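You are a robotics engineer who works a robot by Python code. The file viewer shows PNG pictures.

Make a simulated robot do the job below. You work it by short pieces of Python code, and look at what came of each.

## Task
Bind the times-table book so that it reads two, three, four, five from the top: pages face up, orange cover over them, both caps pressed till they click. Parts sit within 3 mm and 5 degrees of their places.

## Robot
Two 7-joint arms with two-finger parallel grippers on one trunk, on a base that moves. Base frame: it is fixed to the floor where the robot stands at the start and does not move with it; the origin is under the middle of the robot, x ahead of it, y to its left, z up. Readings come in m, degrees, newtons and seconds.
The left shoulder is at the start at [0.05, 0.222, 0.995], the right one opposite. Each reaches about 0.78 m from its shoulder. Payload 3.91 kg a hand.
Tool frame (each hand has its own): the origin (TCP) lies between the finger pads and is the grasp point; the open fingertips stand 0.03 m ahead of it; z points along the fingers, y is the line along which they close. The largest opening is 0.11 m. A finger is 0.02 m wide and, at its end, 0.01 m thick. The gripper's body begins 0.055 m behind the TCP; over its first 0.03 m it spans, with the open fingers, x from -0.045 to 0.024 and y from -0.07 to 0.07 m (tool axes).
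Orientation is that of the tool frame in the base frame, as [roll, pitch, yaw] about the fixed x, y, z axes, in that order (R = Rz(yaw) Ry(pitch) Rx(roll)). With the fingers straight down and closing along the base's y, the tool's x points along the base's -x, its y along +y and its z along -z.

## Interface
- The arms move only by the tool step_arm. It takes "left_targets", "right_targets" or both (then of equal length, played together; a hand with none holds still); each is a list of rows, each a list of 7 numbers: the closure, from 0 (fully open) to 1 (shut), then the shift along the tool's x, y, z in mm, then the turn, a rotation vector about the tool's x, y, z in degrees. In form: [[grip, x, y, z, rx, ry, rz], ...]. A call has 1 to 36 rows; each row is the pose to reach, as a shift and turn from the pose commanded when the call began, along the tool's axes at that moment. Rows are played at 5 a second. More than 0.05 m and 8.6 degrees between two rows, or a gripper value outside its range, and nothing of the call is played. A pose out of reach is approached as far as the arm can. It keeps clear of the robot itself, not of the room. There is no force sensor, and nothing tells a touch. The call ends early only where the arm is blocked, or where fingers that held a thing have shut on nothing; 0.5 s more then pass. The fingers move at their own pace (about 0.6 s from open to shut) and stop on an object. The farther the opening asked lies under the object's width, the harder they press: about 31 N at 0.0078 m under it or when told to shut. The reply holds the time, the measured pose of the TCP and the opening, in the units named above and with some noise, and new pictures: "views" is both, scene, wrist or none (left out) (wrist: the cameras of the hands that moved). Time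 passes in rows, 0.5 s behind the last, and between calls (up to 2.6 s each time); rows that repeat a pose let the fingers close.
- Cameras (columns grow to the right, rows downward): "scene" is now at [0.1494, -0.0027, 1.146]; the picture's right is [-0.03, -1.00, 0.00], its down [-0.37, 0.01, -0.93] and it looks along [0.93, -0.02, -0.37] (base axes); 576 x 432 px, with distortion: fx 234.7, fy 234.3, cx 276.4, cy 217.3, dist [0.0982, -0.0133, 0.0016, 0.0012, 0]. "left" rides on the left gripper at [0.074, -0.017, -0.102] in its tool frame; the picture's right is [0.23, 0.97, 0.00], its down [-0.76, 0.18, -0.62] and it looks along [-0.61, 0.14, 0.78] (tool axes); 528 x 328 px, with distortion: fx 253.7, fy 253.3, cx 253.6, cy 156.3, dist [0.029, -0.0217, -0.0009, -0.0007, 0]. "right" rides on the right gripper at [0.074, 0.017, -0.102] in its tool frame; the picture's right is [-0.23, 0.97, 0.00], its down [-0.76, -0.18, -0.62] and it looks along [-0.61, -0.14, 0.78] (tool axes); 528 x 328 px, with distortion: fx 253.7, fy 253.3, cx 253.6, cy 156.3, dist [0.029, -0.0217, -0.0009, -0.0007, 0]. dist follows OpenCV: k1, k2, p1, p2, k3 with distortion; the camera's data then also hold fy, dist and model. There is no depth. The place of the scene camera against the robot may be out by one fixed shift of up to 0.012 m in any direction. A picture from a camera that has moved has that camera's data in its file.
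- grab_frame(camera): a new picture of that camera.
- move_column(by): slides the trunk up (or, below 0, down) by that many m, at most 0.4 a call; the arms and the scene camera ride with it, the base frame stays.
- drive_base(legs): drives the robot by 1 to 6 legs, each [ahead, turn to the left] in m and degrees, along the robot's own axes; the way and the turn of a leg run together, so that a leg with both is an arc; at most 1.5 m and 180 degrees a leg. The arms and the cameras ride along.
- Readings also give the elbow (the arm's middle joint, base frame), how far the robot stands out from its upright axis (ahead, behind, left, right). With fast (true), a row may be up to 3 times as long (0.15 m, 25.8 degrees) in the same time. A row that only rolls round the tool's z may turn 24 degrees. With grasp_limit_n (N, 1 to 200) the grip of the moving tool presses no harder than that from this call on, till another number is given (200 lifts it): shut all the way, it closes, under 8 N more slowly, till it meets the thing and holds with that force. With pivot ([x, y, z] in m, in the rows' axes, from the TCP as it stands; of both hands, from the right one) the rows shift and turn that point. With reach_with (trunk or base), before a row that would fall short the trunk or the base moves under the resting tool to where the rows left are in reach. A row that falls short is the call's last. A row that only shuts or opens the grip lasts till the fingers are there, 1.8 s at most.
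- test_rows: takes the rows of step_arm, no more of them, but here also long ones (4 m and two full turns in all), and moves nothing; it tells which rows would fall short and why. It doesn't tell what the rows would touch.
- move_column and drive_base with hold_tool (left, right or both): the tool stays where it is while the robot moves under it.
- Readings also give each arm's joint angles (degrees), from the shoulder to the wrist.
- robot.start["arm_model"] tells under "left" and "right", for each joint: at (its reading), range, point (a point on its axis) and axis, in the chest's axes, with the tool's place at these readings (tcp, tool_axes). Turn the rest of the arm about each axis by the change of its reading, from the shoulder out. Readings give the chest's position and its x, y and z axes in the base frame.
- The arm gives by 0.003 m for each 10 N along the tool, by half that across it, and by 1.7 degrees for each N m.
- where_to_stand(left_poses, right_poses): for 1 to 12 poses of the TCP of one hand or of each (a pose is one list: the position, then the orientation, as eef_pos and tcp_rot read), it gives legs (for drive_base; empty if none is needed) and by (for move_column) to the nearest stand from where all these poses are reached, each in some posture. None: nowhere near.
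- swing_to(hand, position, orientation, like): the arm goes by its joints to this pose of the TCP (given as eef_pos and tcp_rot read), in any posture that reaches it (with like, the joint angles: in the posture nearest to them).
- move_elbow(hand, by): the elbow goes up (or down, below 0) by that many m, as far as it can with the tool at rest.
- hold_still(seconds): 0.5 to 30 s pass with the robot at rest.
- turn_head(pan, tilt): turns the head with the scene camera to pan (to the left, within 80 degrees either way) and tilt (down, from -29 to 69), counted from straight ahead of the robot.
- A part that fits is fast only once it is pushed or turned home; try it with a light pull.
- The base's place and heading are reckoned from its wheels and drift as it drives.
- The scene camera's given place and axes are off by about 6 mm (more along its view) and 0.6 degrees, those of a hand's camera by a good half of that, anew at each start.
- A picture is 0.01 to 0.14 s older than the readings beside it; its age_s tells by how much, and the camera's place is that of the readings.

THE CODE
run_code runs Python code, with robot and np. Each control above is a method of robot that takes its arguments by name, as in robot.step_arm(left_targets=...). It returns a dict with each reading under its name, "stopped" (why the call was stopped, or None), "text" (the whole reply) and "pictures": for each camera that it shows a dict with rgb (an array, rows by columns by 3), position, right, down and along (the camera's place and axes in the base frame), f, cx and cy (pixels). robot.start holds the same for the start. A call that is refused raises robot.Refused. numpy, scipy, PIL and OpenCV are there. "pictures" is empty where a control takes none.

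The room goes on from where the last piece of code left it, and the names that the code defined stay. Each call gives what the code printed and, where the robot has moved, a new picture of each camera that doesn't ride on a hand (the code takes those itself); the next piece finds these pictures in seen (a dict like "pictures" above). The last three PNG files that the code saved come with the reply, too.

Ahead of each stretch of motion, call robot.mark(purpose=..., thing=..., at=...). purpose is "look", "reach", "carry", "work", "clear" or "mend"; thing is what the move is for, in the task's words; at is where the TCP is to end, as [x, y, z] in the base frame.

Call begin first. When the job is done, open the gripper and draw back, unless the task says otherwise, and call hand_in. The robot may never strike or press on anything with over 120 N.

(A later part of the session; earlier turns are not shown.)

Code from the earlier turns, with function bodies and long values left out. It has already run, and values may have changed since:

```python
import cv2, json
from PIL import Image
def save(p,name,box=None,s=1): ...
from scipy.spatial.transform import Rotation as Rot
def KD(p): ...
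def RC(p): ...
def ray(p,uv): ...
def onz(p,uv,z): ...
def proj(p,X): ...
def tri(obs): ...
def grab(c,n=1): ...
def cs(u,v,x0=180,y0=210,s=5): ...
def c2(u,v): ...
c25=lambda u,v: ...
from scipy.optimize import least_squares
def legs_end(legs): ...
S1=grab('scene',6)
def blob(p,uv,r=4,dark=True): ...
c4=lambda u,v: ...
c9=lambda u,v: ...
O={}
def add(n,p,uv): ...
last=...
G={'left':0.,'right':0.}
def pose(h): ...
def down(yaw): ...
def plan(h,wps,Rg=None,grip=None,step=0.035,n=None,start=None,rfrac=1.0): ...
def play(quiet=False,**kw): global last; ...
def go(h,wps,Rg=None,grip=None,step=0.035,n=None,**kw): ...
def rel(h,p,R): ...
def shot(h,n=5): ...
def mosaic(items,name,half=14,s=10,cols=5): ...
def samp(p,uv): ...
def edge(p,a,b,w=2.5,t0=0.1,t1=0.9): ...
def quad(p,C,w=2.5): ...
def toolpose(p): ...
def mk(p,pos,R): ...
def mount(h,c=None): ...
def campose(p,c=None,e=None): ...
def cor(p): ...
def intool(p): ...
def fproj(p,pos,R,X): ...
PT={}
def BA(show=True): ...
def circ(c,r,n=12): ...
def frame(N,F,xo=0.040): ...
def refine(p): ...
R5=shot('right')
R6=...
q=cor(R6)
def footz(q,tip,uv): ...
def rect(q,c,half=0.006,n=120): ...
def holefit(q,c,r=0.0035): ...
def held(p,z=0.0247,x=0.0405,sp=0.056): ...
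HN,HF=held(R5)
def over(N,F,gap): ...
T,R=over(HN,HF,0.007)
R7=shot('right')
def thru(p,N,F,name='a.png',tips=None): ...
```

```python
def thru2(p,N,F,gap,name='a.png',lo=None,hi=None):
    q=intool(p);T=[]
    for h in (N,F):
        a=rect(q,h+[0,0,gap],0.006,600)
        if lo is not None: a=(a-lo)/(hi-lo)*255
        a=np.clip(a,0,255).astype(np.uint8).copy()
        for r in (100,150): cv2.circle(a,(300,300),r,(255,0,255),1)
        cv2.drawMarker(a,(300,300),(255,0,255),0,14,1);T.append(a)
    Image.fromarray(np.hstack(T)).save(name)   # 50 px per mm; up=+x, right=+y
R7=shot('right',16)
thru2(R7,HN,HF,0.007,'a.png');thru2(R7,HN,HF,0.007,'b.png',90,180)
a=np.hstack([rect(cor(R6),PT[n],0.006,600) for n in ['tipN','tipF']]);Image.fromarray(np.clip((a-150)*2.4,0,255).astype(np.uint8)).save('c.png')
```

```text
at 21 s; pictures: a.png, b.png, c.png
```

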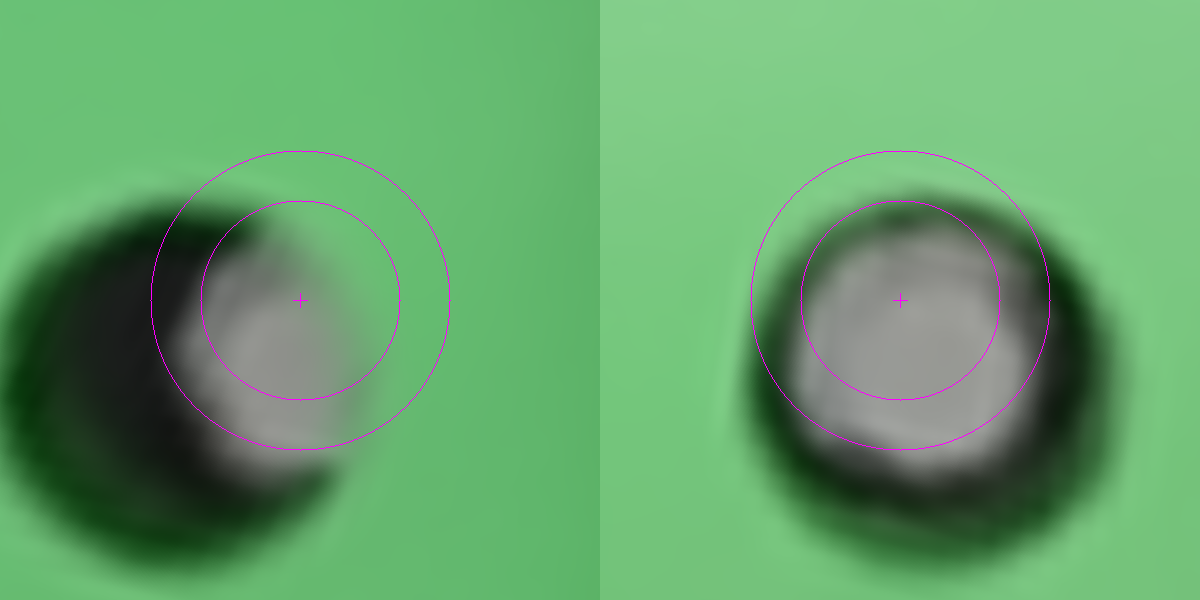

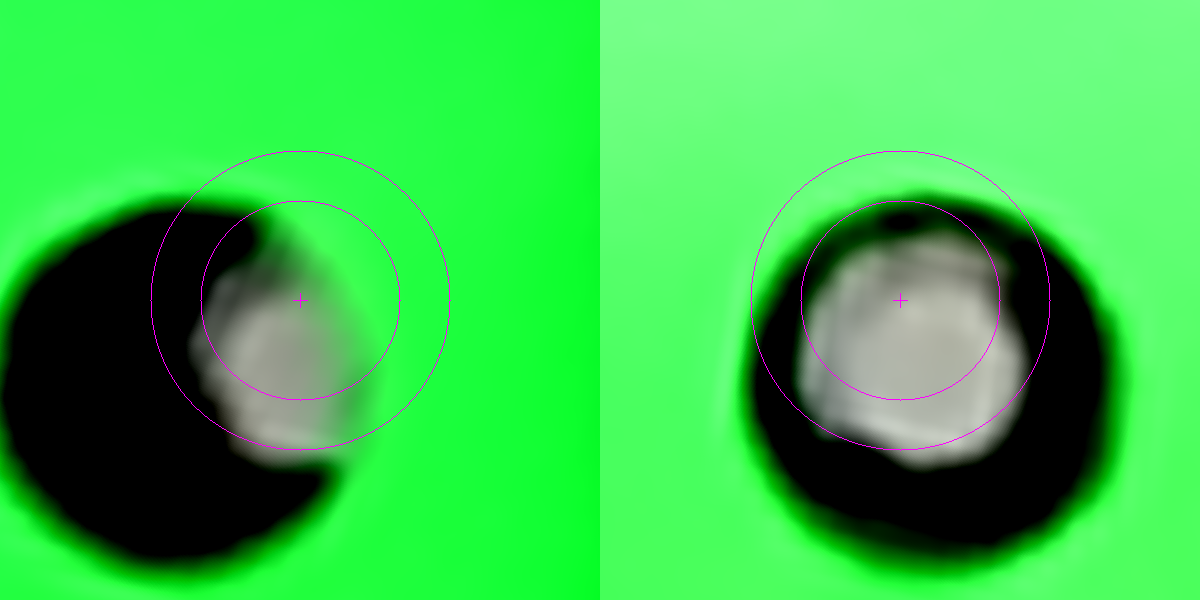

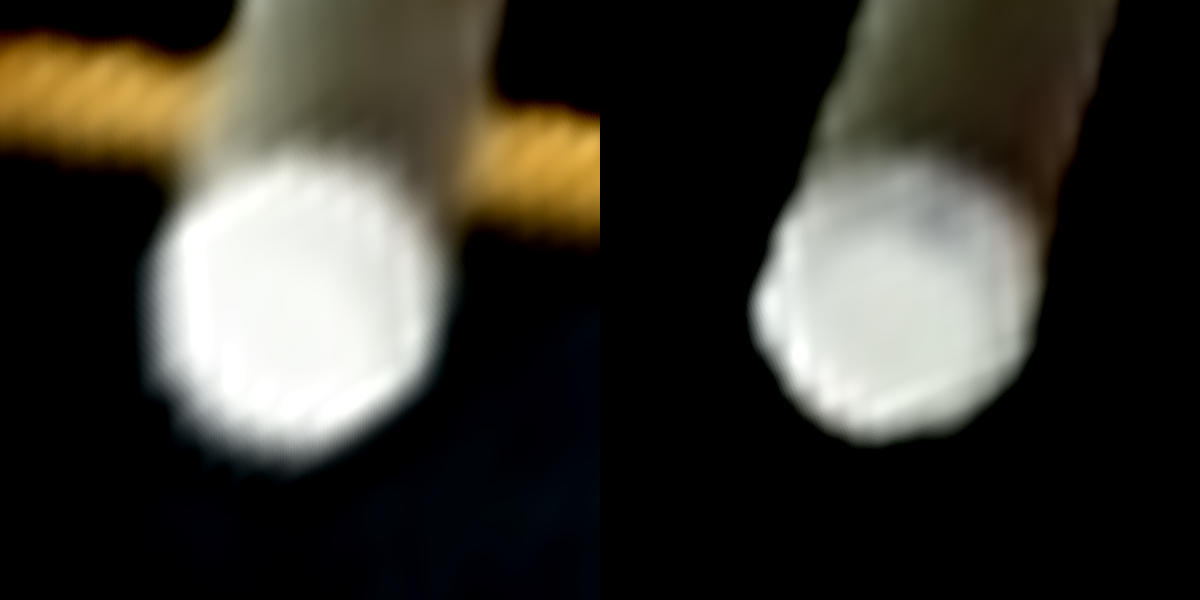

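```python
def sink(h,dx,dy,zs,rz=0,**kw):
    return play(**{h+'_targets':[[G[h],float(dx),float(dy),float(z),0,0,float(rz)] for z in zs]},**kw)
sink('right',-0.9,0.4,[1.5,4,7,10])
R8=shot('right');held(R8);thru(R8,HN,HF);save(R8,'b.png',s=2)
```

```text
right [0.7345, -0.0726, 0.8218] [-179.8, 0.5, 98.5] 0.089 [116.1, 7.1, -121.8, 85.4, -59.4, 67.4, -25.9] chest [0.2869, -0.1281, 0.9948] stopped: None
holes in tool [ 40.3175 -28.6389  25.0559] [40.3565 27.3611 25.0559] r 3.73 3.83 res 0.14 0.12
tips-holes [array([-0.4764, -0.2457, -2.5305]), array([-0.5526, -0.2207, -2.8681])]
at 22 s; pictures: scene, a.png, b.png
```

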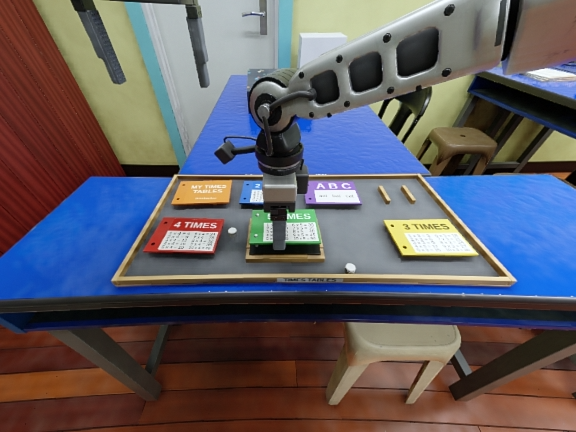

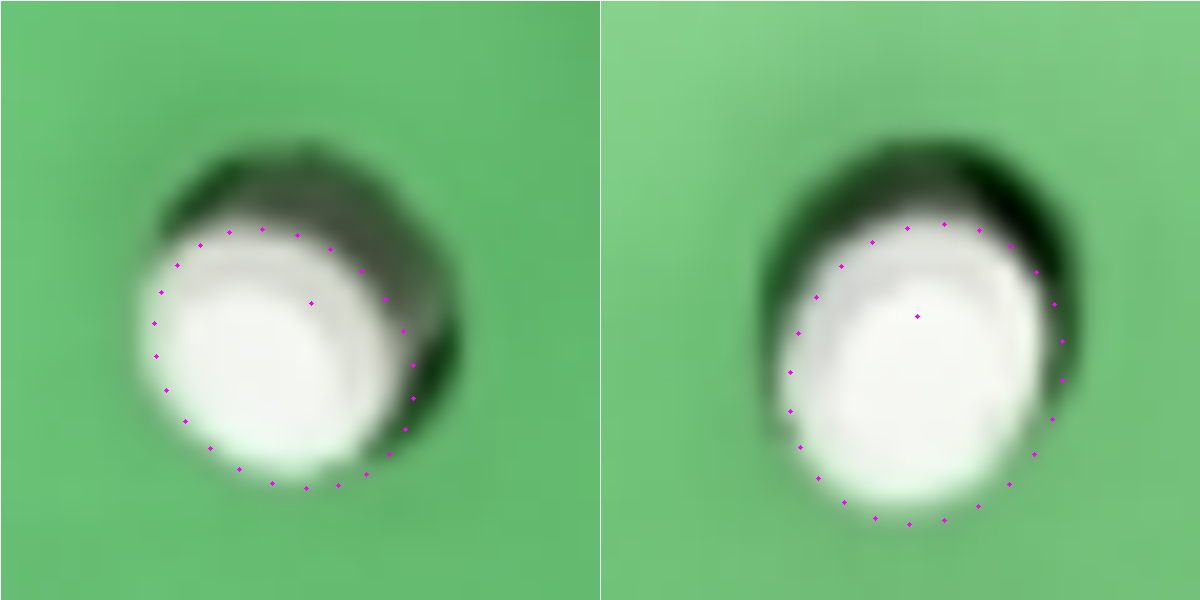

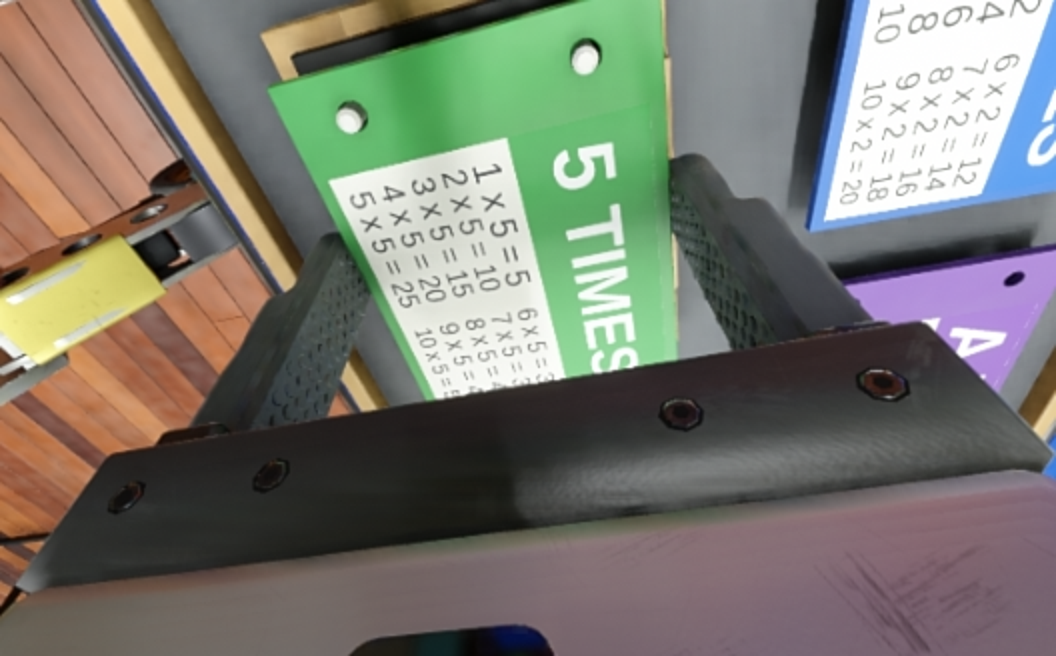

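```python
refine(R8);p=pose('right')[0];print(p)
go('right',[[p[0],p[1],0.8033]],n=3)
R9=shot('right')
robot.mark(purpose='clear',thing='five times page',at=[float(p[0]),float(p[1]),0.86])
play(right_targets=[[0.05,0,0,0,0,0,0]])
R10=shot('right');save(R9,'a.png',s=2);save(R10,'b.png',s=2)
S=grab('scene',4);save(S,'s.png',(215,195,375,290),8)
```

```text
[ 0.7353 -0.0725  0.8227]
right [0.7359, -0.0715, 0.8036] [-179.9, 0.3, 98.5] 0.089 [114.2, 6.6, -122.8, 85.6, -61.0, 65.4, -25.2] chest [0.2868, -0.1282, 0.9949] stopped: None
right [0.7357, -0.072, 0.8029] [-179.9, 0.3, 98.5] 0.1045 [114.2, 6.6, -122.9, 85.6, -61.1, 65.2, -25.2] chest [0.2869, -0.1281, 0.9948] stopped: None
at 24 s; pictures: scene, a.png, b.png, s.png
```

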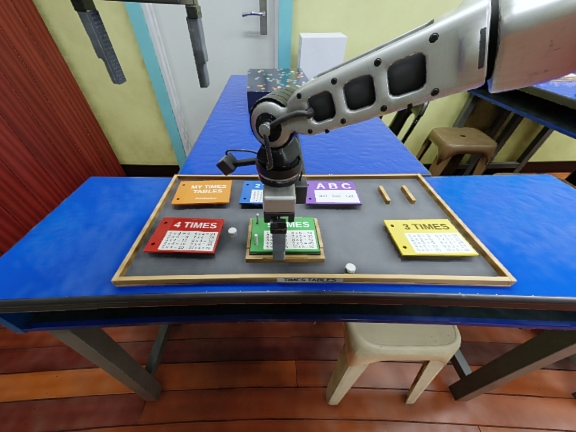

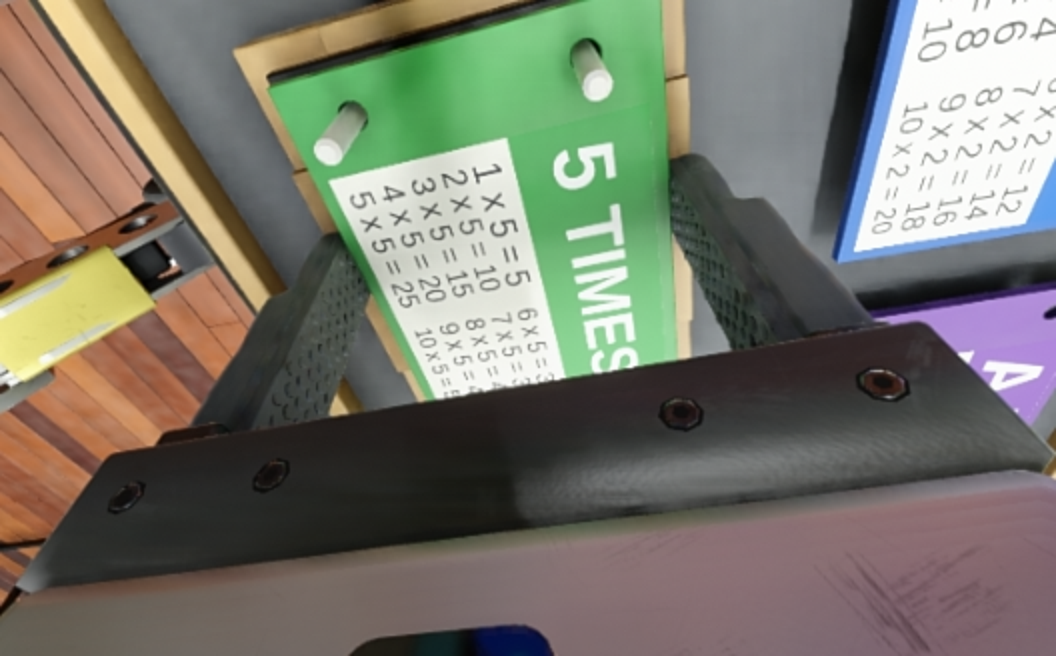

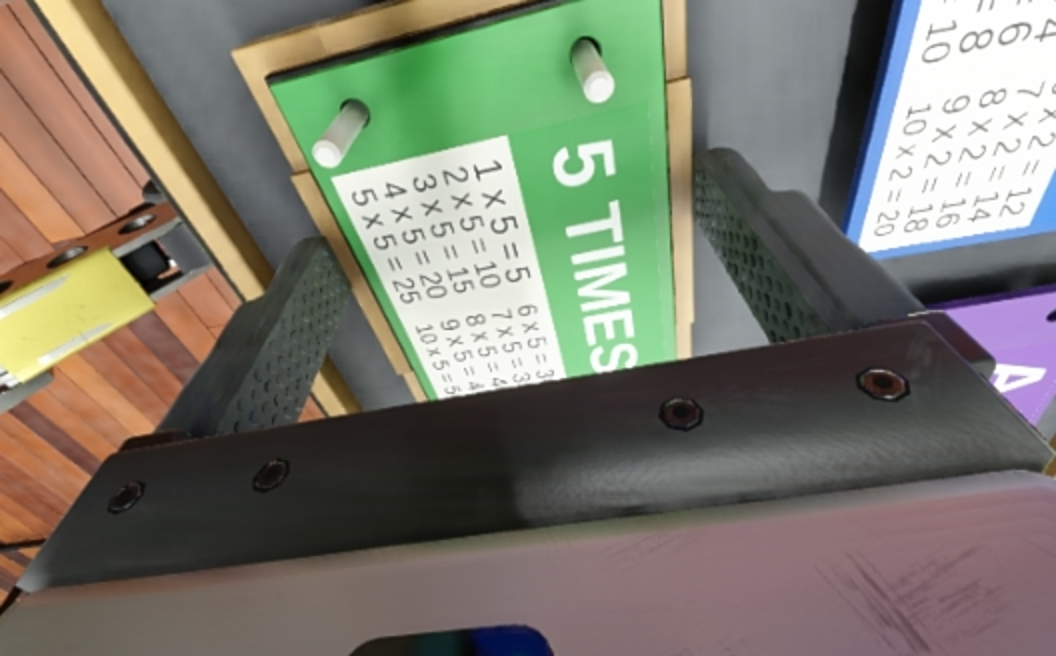

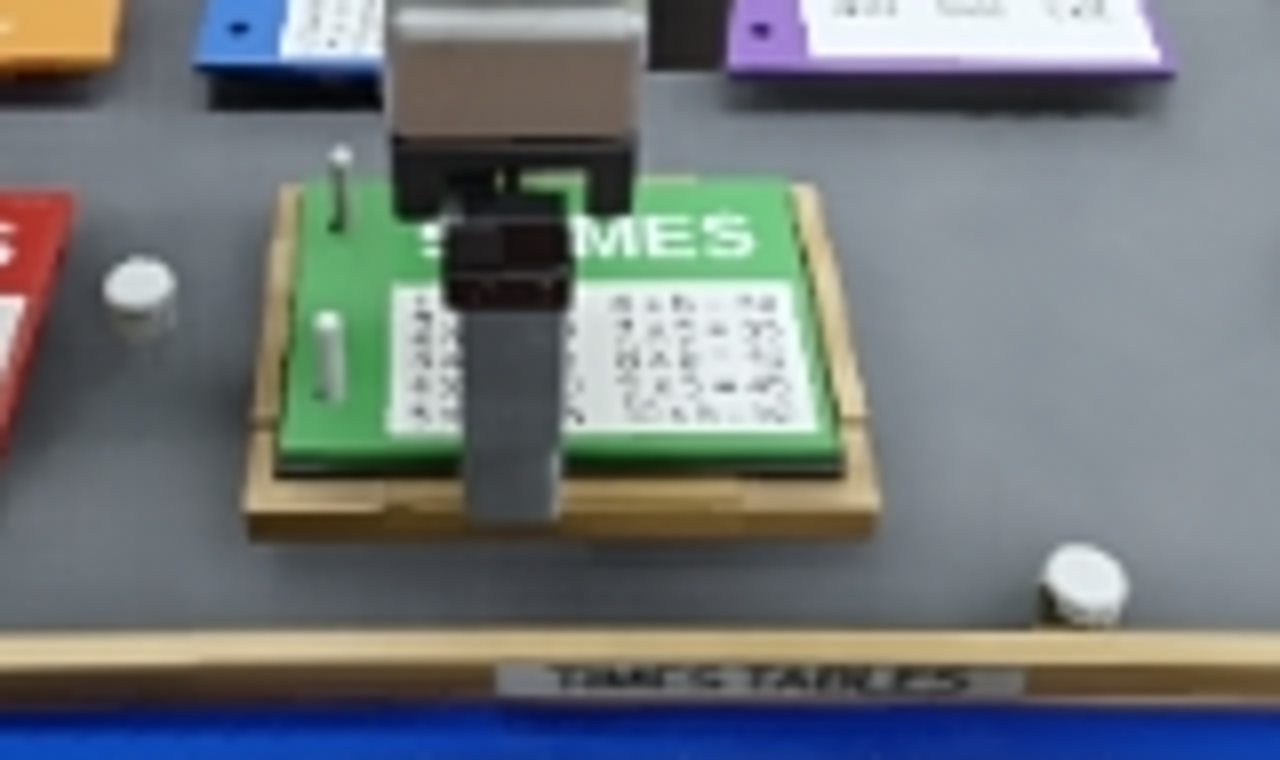

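```python
def tipfit(p,n,X=None,q=None):
    q=q or cor(p);c=np.array(PT[n] if X is None else X,float)
    for _ in range(3):
        a=rect(q,c,0.005,101).min(2);yy,xx=np.mgrid[-50:51,-50:51]*1e-4
        top=np.median(a[np.hypot(xx,yy)<.0012]);m=(a>top*0.80)&(np.hypot(xx,yy)<.0038)
        c[0]-=yy[m].mean();c[1]+=xx[m].mean()
    return proj(q,c)[0],c,np.sqrt(m.sum()/np.pi)*.1
it=[]
for p in (R8,R10):
    for n in ['tipN','tipF']:
        uv,c,r=tipfit(p,n);print(uv,(c-PT[n])*1000,r);it.append((p,uv));add(n,p,uv)
mosaic(it,'c.png',12,12,4)
for z in (.773,.774,.775,.776): print(z,np.linalg.norm(np.diff(onz(cor(R10),[c2(332,177),c2(508,135)],z),axis=0)))
print(np.linalg.norm(np.diff(onz(intool(R9),[c2(328.5,180),c2(507.5,138)],HN[2]),axis=0)))
PT['rN']=onz(cor(S1),[O['rN'][0][1]],0.7703)[0]
cr,yr=frame(PT['rN'],PT['rF']);cy,yy_=frame(PT['yN'],PT['yF']);print(cr,yr,cy,yy_)
robot.mark(purpose='reach',thing='four times page',at=[float(cr[0]),float(cr[1]),0.795])
p=pose('right')[0]
play(right_targets=plan('right',[p+[0,0,.03],[0.75,-0.17,0.86],[cy[0],cy[1],0.86]],down(yy_),n=12),left_targets=plan('left',[[0.735,0.125,0.95]],down(118),grip=0.05,n=12))
L2=shot('left');R11=shot('right')
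go('left',[[cr[0],cr[1]+0.004,0.86]],down(yr))
L3=shot('left');save(L2,'a.png',s=2.5);save(L3,'b.png',s=2.5)
```

```text
[173.9107  60.2469] [-0.3481  0.1747  0.    ] 2.614213697532393
[292.2579  29.8056] [-0.248   0.2341  0.    ] 2.669636370679549
[163.1684  76.841 ] [-0.1981  0.1927  0.    ] 2.758765915886021
[299.139   43.1476] [-0.0008  0.2455  0.    ] 2.7489410139184858
0.773 0.048520693828522234
0.774 0.048145663192370035
0.775 0.047770632556217836
0.776 0.04739560192006563
0.047727658977412685
[0.7123 0.1142 0.7702] 95.6706049979685 [ 0.7745 -0.339   0.7701] 99.67833676986756
left [0.7357, 0.1254, 0.9511] [179.8, 0.0, 118.0] 0.104 [108.7, 37.8, -89.7, 86.1, 104.0, -102.5, -20.2] chest [0.2869, -0.1281, 0.9949] stopped: None
right [0.773, -0.3422, 0.8603] [179.8, 0.1, 99.4] 0.1045 [123.1, 51.8, -124.2, 99.1, -71.5, 80.3, -51.8] chest [0.2869, -0.1281, 0.9949] stopped: None
left [0.711, 0.1172, 0.858] [-179.9, 0.2, 95.4] 0.104 [100.2, 43.3, -93.5, 98.9, 98.1, -92.2, -37.1] chest [0.2869, -0.1282, 0.9944] stopped: None
at 28 s; pictures: scene, c.png, a.png, b.png
```

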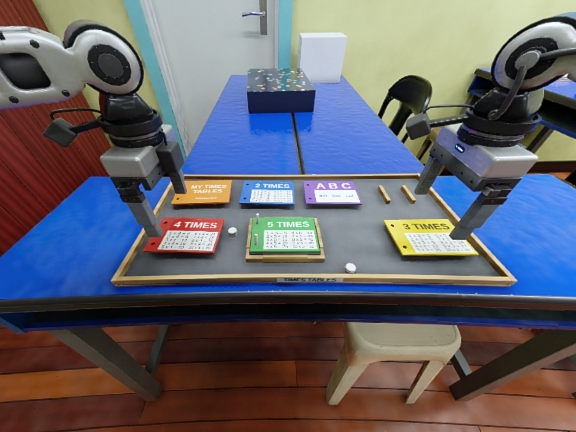

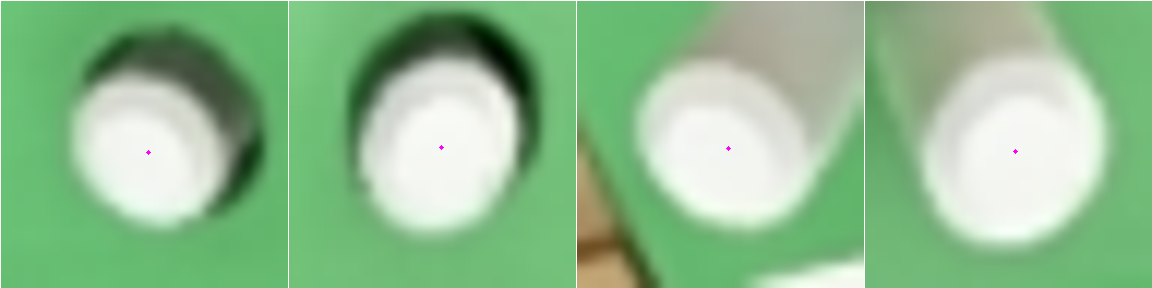

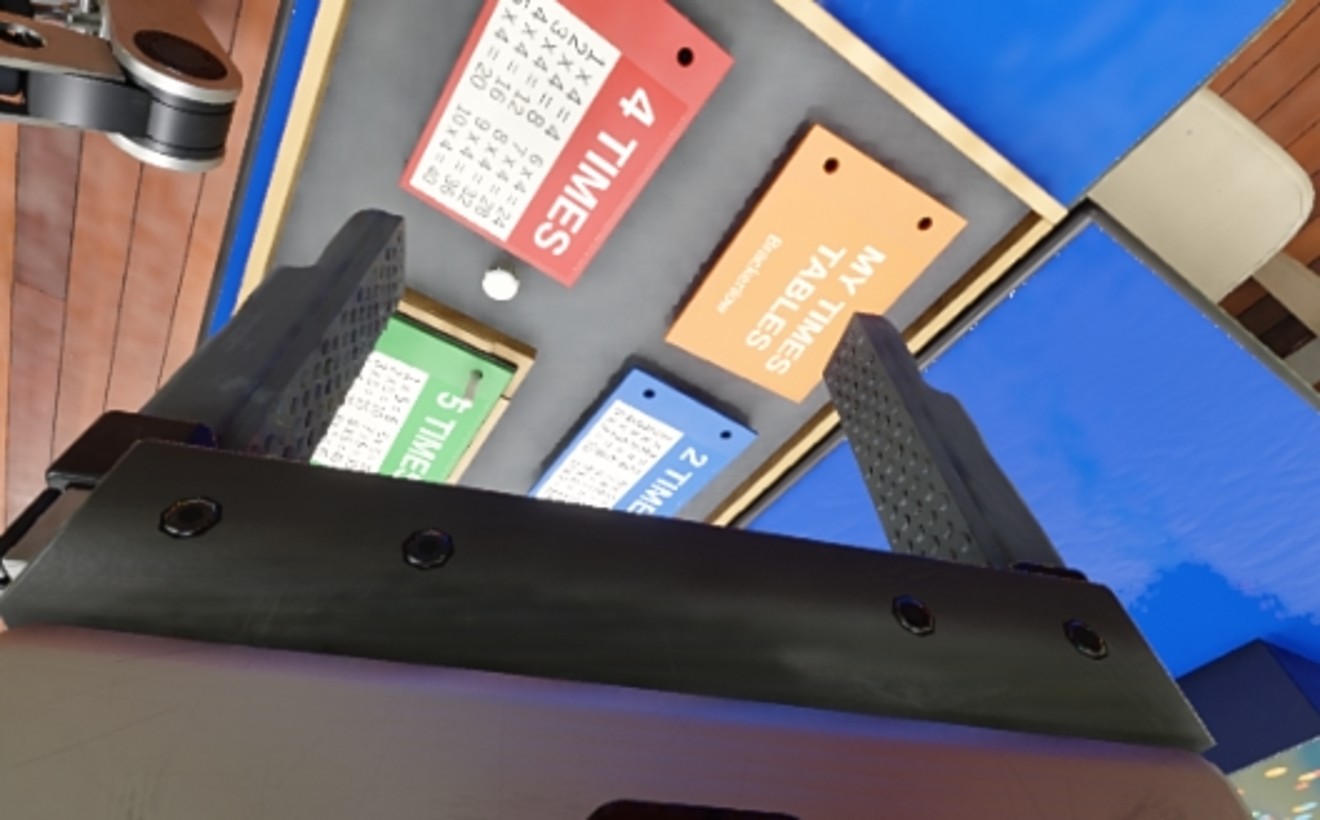

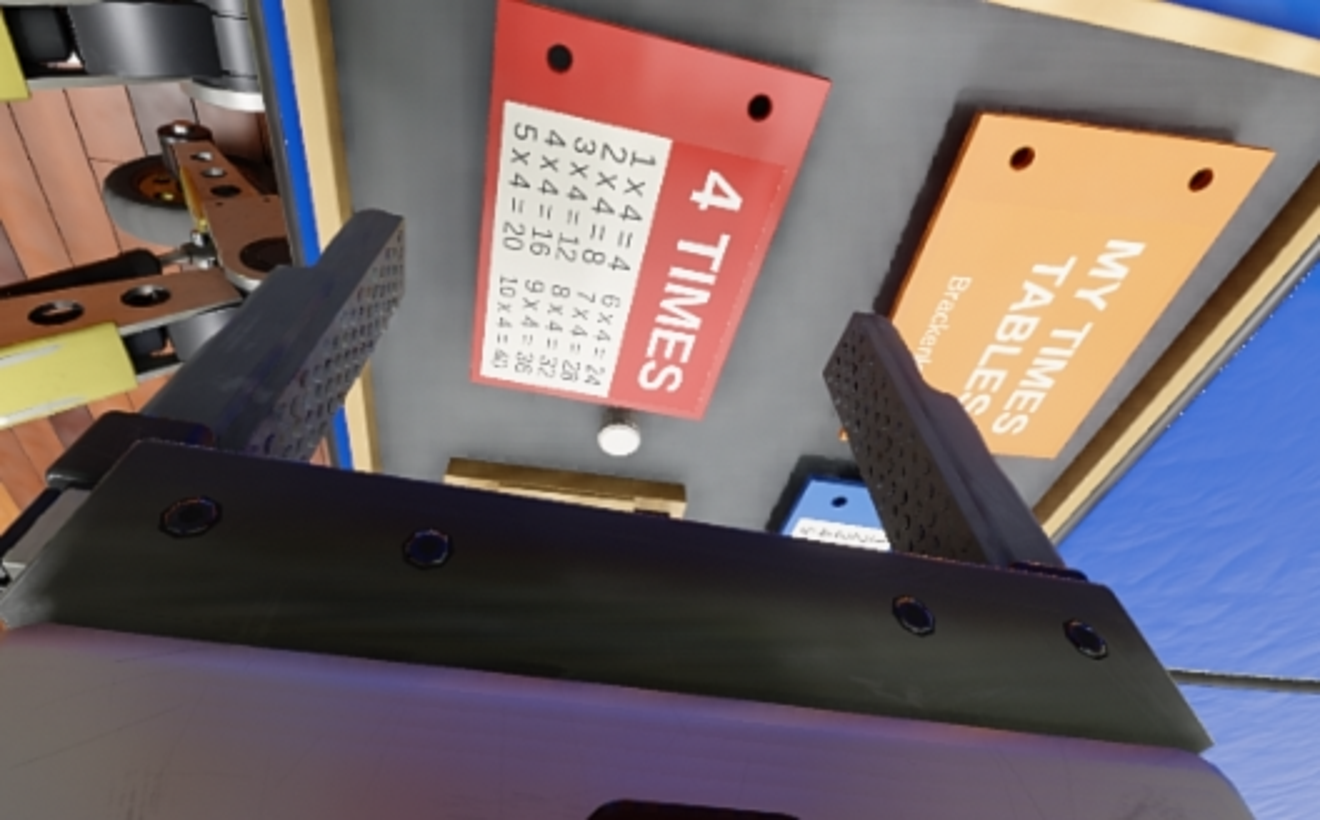

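```python
def addhole(p,n,uv=None):
    q=cor(p);c=PT[n] if uv is None else onz(q,[uv],PT[n][2])[0]
    c,r,e=holefit(q,c);print(n,np.round((c-PT[n])*1000,1),round(r,2),round(e,2));add(n,p,proj(q,c)[0]);return c
for n,uv in dict(rF=(685,56),oN=(830,165),oF=(924,223),bN=(649,394),bF=(725,435)).items(): addhole(L2,n,c25(*uv))
for n,uv in dict(rN=(559,58),rF=(760,106),oN=(1021,158),oF=(1200,180),bN=(839,501)).items(): addhole(L3,n,c25(*uv))
for n in ['yN','yF']: addhole(R11,n)
add('cap1',L2,c25(499,284));add('cap1',L3,c25(619,440))
add('rc2',L2,c25(571,287));add('rc2',L3,c25(702,419));add('rc3',L2,c25(399,185));add('rc3',L3,c25(470,380))
BA(['tip','r','y','o','bN','bF','cap'])
refine(L3);cr,yr=frame(PT['rN'],PT['rF']);cr[2]+=0.025;print(cr,yr)
go('left',[cr],down(yr),step=0.02)
L4=shot('left');save(L4,'a.png',s=2);N,F=held(L4)
```

```text
rF [0.1 0.  0. ] 3.47 0.14
oN [-0.  -0.1  0. ] 3.72 0.15
oF [-0.3 -0.   0. ] 3.44 0.11
bN [-0.4 -0.3  0. ] 3.75 0.25
bF [-0.  -0.2  0. ] 4.0 0.27
rN [-0.8 -2.1  0. ] 3.47 0.06
rF [-0.6 -2.   0. ] 3.47 0.08
oN [-0.3 -2.   0. ] 3.36 0.08
oF [-0.4 -2.   0. ] 3.44 0.14
bN [-0.6 -3.   0. ] 3.73 0.17
yN [-0.4 -0.5  0. ] 3.27 0.06
yF [-0.3 -0.   0. ] 3.43 0.17
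left [ 0.91  0.59  1.33  0.25 -0.02  0.14] [0.58 0.53 0.58 0.13 0.13 0.11]
right [-3.19 -0.81  2.1  -0.2   0.02  0.18] [0.44 0.4  0.56 0.1  0.09 0.08]
scene [-0.96 -3.45 -4.82 -0.15  0.14 -0.42] [1.3  1.57 1.66 0.21 0.17 0.11]
oN [0.814  0.1674 0.7706] [0.5 0.5 0.8] [0.1, 0.1, 0.1, 0.1, 0.1]
oF [0.8689 0.179  0.7704] [0.6 0.5 0.8] [0.1, 0.0, 0.2, 0.2, 0.0]
bN [0.8389 0.0193 0.7706] [0.6 0.5 0.8] [0.3, 0.2, 0.0, 0.2]
bF [0.895  0.0259 0.7706] [0.8 0.6 0.8] [0.1, 0.1, 0.0]
rN [0.6797 0.1504 0.7706] [0.5 0.5 0.8] [0.1, 0.0]
rF [0.7356 0.1562 0.7705] [0.4 0.5 0.8] [0.0, 0.0, 0.2, 0.1]
yN [ 0.7401 -0.3045  0.7705] [0.4 0.4 0.8] [0.1, 0.2, 0.1, 0.2]
yF [ 0.7951 -0.2948  0.7706] [0.4 0.4 0.8] [0.1, 0.1, 0.1, 0.1]
tipN [ 0.7006 -0.0375  0.7997] [0.4 0.4 0.7] [0.2, 0.1, 0.1, 0.0, 0.1]
tipF [ 0.7562 -0.0288  0.7999] [0.3 0.4 0.7] [0.3, 0.1, 0.1, 0.1, 0.1]
cap1 [0.7372 0.0203 0.7667] [0.5 0.5 0.8] [0.2, 0.2, 0.3, 0.3]
cap2 [ 0.682  -0.2061  0.766 ] [0.8 0.6 1.8] [0.0, 0.0]
yw1 [ 0.7767 -0.3119  0.7705] [0.5 0.5 0.8] [0.2, 0.4, 0.2]
rimFR [ 1.0168 -0.4058  0.7661] [1.2 1.4 1.9] [0.6, 0.2, 0.4]
rc2 [0.764  0.0447 0.7705] [0.6 0.7 0.8] [0.1, 0.1]
rc3 [0.6748 0.0352 0.7705] [0.5 0.7 0.8] [0.3, 0.3]
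[0.7118 0.1135 0.7956] 95.91335356860058
left [0.7133, 0.1124, 0.795] [-179.8, -0.4, 96.0] 0.104 [93.5, 42.3, -96.0, 99.4, 91.8, -86.2, -35.1] chest [0.2869, -0.1281, 0.9944] stopped: None
holes in tool [ 40.6862 -28.447   25.404 ] [40.5536 27.5529 25.404 ] r 3.44 3.47 res 0.05 0.04
at 29 s; pictures: scene, a.png
```

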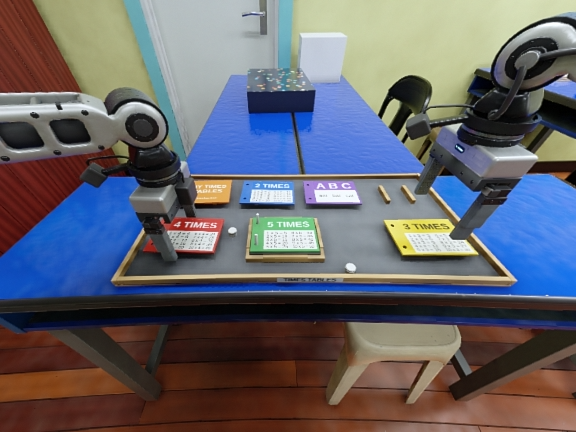

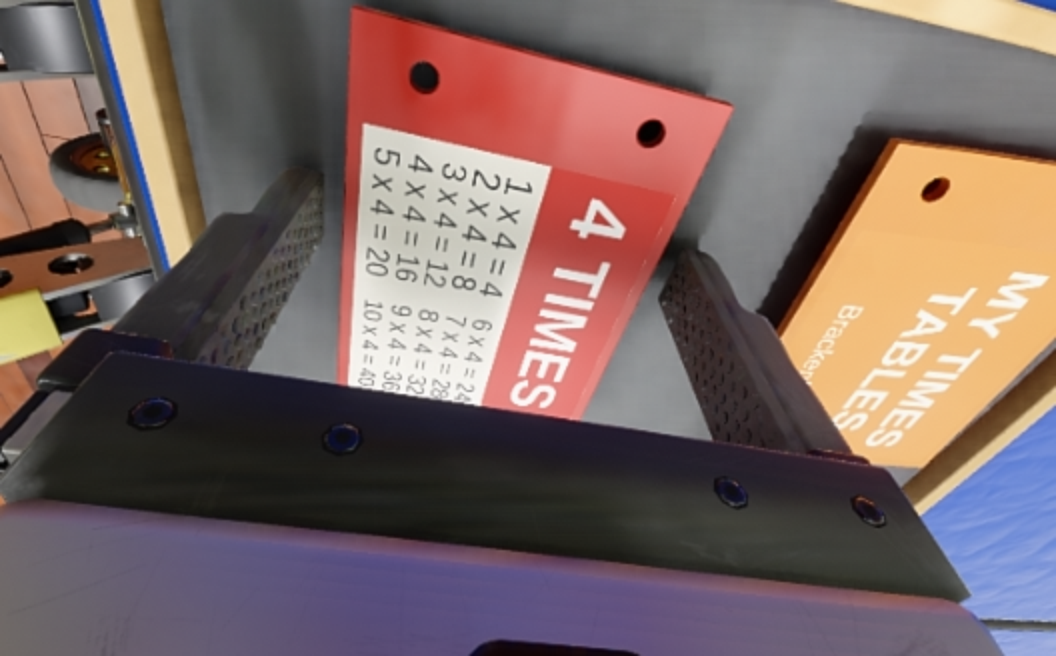

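```python
for n,h in zip(['rN','rF'],(N,F)): add(n,L4,proj(intool(L4),h)[0])
addhole(L4,'oN')
def pick_and_hover(h,thing,mid=None):
    play(**{h+'_targets':[[1,0,0,0,0,0,0]]},grasp_limit_n=15)
    assert 0.085<last[h+'_gripper_width']<0.094
    a=shot(h);N,F=held(a);refine(a)
    T,R=over(N,F,0.0075);p=pose(h)[0]
    robot.mark(purpose='carry',thing=thing,at=[float(T[0]),float(T[1]),0.808])
    d=T-p;d[2]=0
    w1=p+0.02*d+[0,0,0.035];w2=p+0.3*d;w2[2]=0.855;w3=p+0.85*d;w3[2]=0.85
    go(h,[w1,w2,w3,T],R,step=0.03)
    b=shot(h,8);return N,F,b
HN,HF,L5=pick_and_hover('left','four times page')
thru(L5,HN,HF,'a.png');thru2(L5,HN,HF,0.0075,'b.png');save(L5,'c.png',s=2)
```

```text
oN [-1.3 -0.4  0. ] 3.36 0.05
left [0.7136, 0.1131, 0.798] [-179.8, -0.4, 96.0] 0.0889 [93.6, 42.4, -96.0, 99.5, 91.9, -86.3, -35.1] chest [0.2869, -0.1281, 0.9944] stopped: None
holes in tool [ 40.8849 -27.5212  26.1125] [40.6439 28.4783 26.1125] r 3.44 3.48 res 0.07 0.05
left [0.7361, -0.0742, 0.8345] [179.7, 0.7, 99.5] 0.0889 [97.1, 11.4, -93.7, 83.8, 97.1, -87.8, -16.5] chest [0.2868, -0.1279, 0.9952] stopped: None
tips-holes [array([ 1.3799, -0.1241,  7.7495]), array([1.0531, 0.1506, 7.7035])]
at 33 s; pictures: scene, a.png, b.png, c.png
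```

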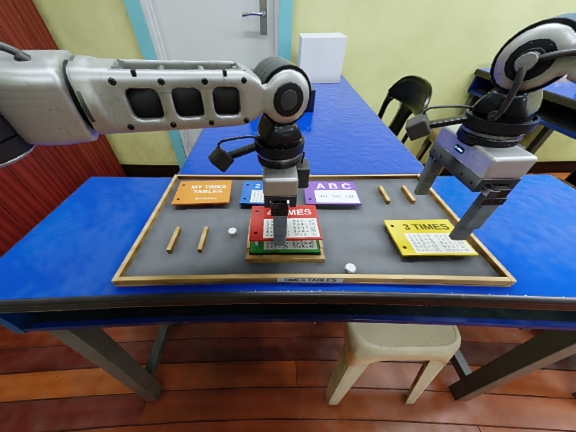

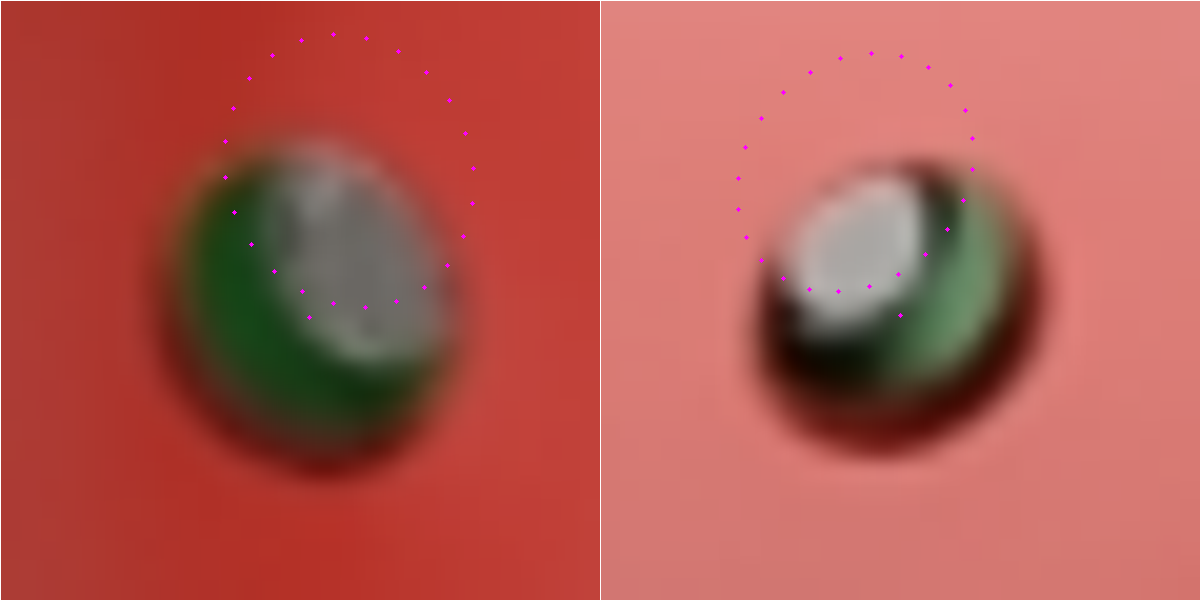

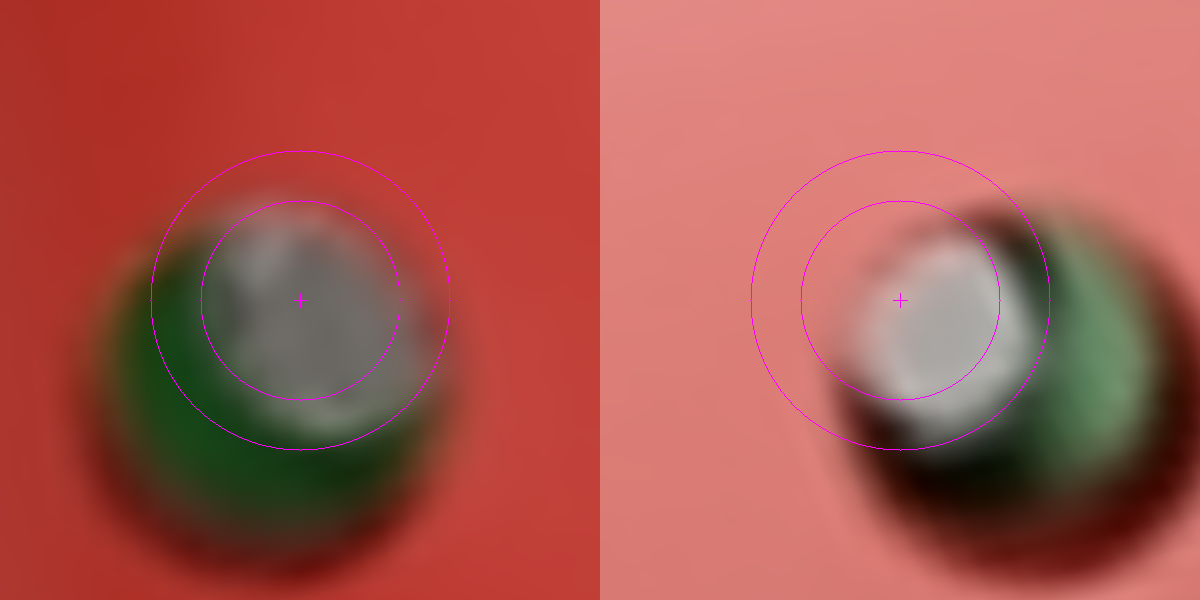

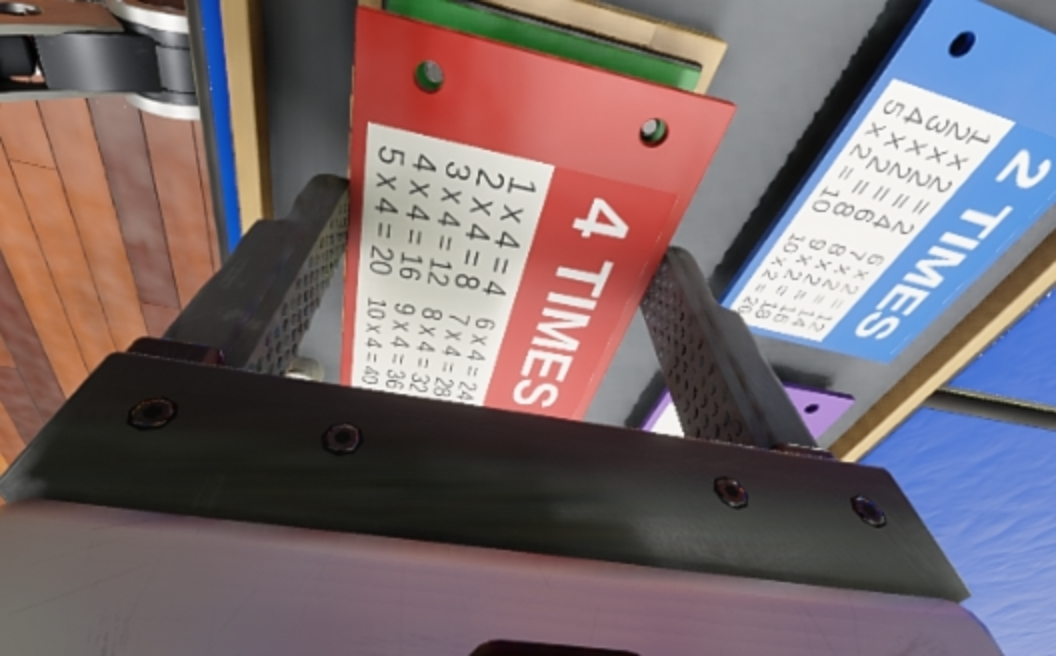

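```python
for n in ['bF','aF']:
    c,r,e=holefit(cor(L5),PT[n]);print(n,toolpose(L5)[1].inv().apply(c-PT[n])*1000,r,e)
sink('left',-0.55,0.7,[2,5,8,11.5],rz=0.2)
L6=shot('left');thru(L6,HN,HF);save(L6,'b.png',s=2)
```

```text
bF [-1.916   1.2105  0.0271] 2.921011446994141 0.7013089664063958
aF [-0.731  -0.3281  0.0071] 3.582978674561038 0.17204466256177264
left [0.7355, -0.0736, 0.8227] [179.8, 0.3, 99.3] 0.0889 [95.9, 11.1, -94.4, 83.4, 96.1, -87.1, -16.8] chest [0.2869, -0.1281, 0.9952] stopped: None
tips-holes [array([ 0.7058, -0.9878, -3.1748]), array([ 0.542 , -0.7119, -3.3508])]
at 34 s; pictures: scene, a.png, b.png
```

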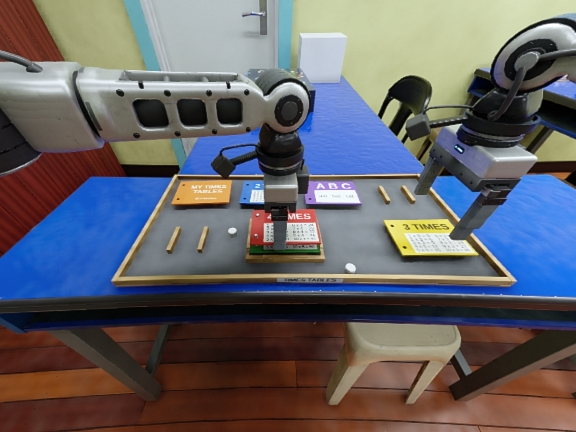

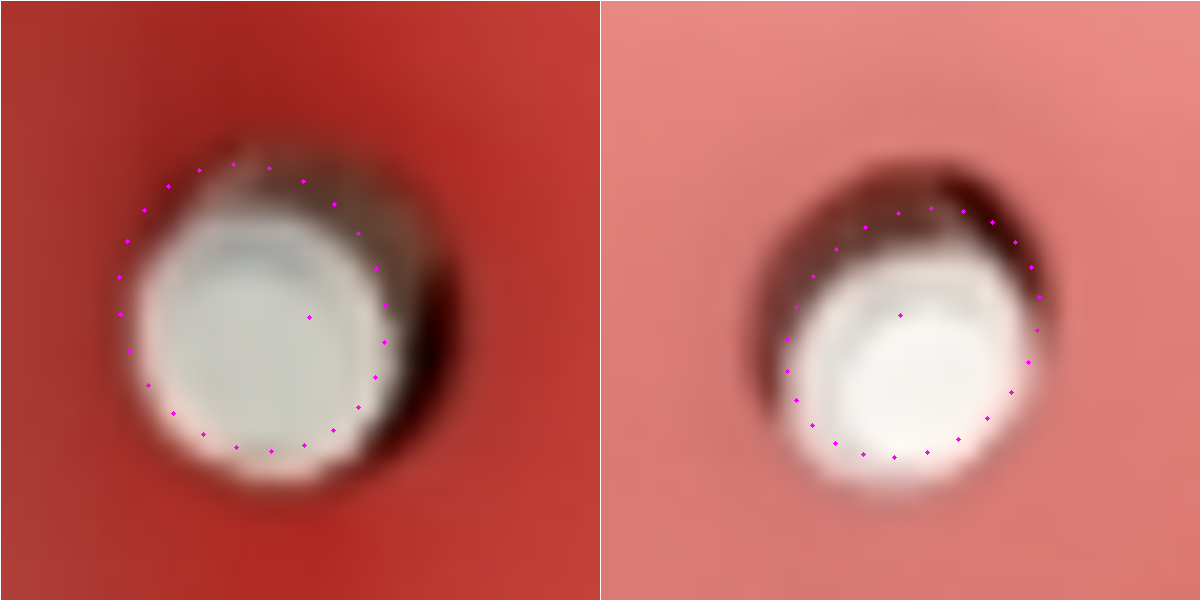

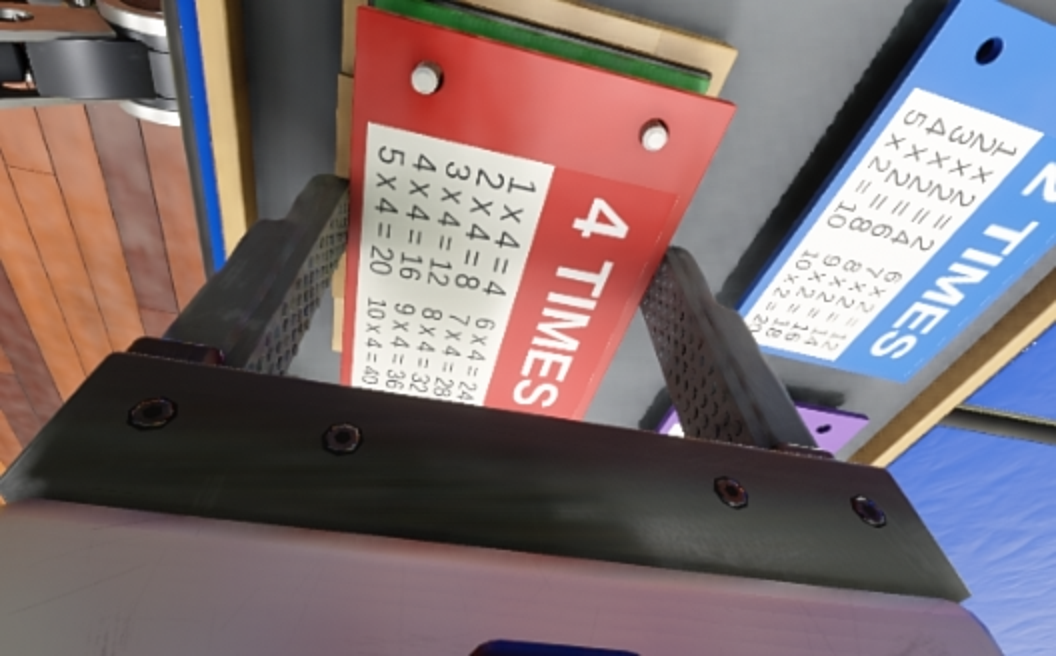

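```python
def seat(h,dz,thing):
    p=pose(h)[0];go(h,[p-[0,0,dz]],n=3)
    a=shot(h)
    robot.mark(purpose='clear',thing=thing,at=[float(p[0]),float(p[1]),0.86])
    play(**{h+'_targets':[[0.05,0,0,0,0,0,0]]})
    return a,shot(h)
L7,L8=seat('left',0.0177,'four times page')
save(L7,'a.png',(150,0,400,140),5);save(L8,'b.png',(150,0,400,140),5)
for p in (L6,L8):
    for n in ['tipN','tipF']:
        uv,c,r=tipfit(p,n);print(uv,(c-PT[n])*1000,r)
        if 2.4<r<3.05: add(n,p,uv)
R12=shot('right');refine(R12)
cy,yy_=frame(PT['yN'],PT['yF']);cy[2]+=0.0245
robot.mark(purpose='reach',thing='three times page',at=cy.tolist())
p=pose('left')[0]
play(left_targets=plan('left',[p+[0,0,.035],[0.75,0.0,0.865],[0.79,0.14,0.875]],down(97),n=9),right_targets=plan('right',[cy],down(yy_),n=9))
R13=shot('right');held(R13);save(R13,'c.png',s=2)
```

```text
left [0.7344, -0.0739, 0.8074] [179.6, 0.5, 99.4] 0.0889 [94.4, 11.2, -95.2, 83.9, 94.5, -85.7, -16.3] chest [0.2866, -0.1281, 0.9953] stopped: None
left [0.7356, -0.0754, 0.8053] [-179.8, 0.4, 99.0] 0.1041 [94.1, 11.1, -95.3, 83.5, 94.6, -85.7, -17.1] chest [0.2869, -0.1281, 0.9951] stopped: None
[211.7497  39.9582] [ 0.489  -0.6823  0.    ] 2.669040136976819
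[326.9831  69.0836] [ 0.419  -0.7903  0.    ] 2.64207036318311
[207.2459  52.0605] [ 1.083  -1.4563  0.    ] 2.7771655590247497
[337.2463  82.6307] [ 0.7194 -1.3828  0.    ] 2.6815332048833245
left [0.788, 0.1398, 0.8766] [-179.9, 0.1, 97.3] 0.1041 [100.0, 33.4, -92.8, 73.9, 97.4, -94.8, -50.1] chest [0.2859, -0.1283, 0.9961] stopped: None
right [0.7757, -0.3371, 0.7952] [180.0, 0.0, 100.0] 0.1045 [113.1, 51.8, -123.2, 99.5, -78.1, 73.6, -50.0] chest [0.2859, -0.1283, 0.9961] stopped: None
holes in tool [ 38.6581 -29.2301  24.8288] [38.577  26.7698 24.8288] r 3.35 3.32 res 0.05 0.07
at 38 s; pictures: scene, a.png, b.png, c.png
```

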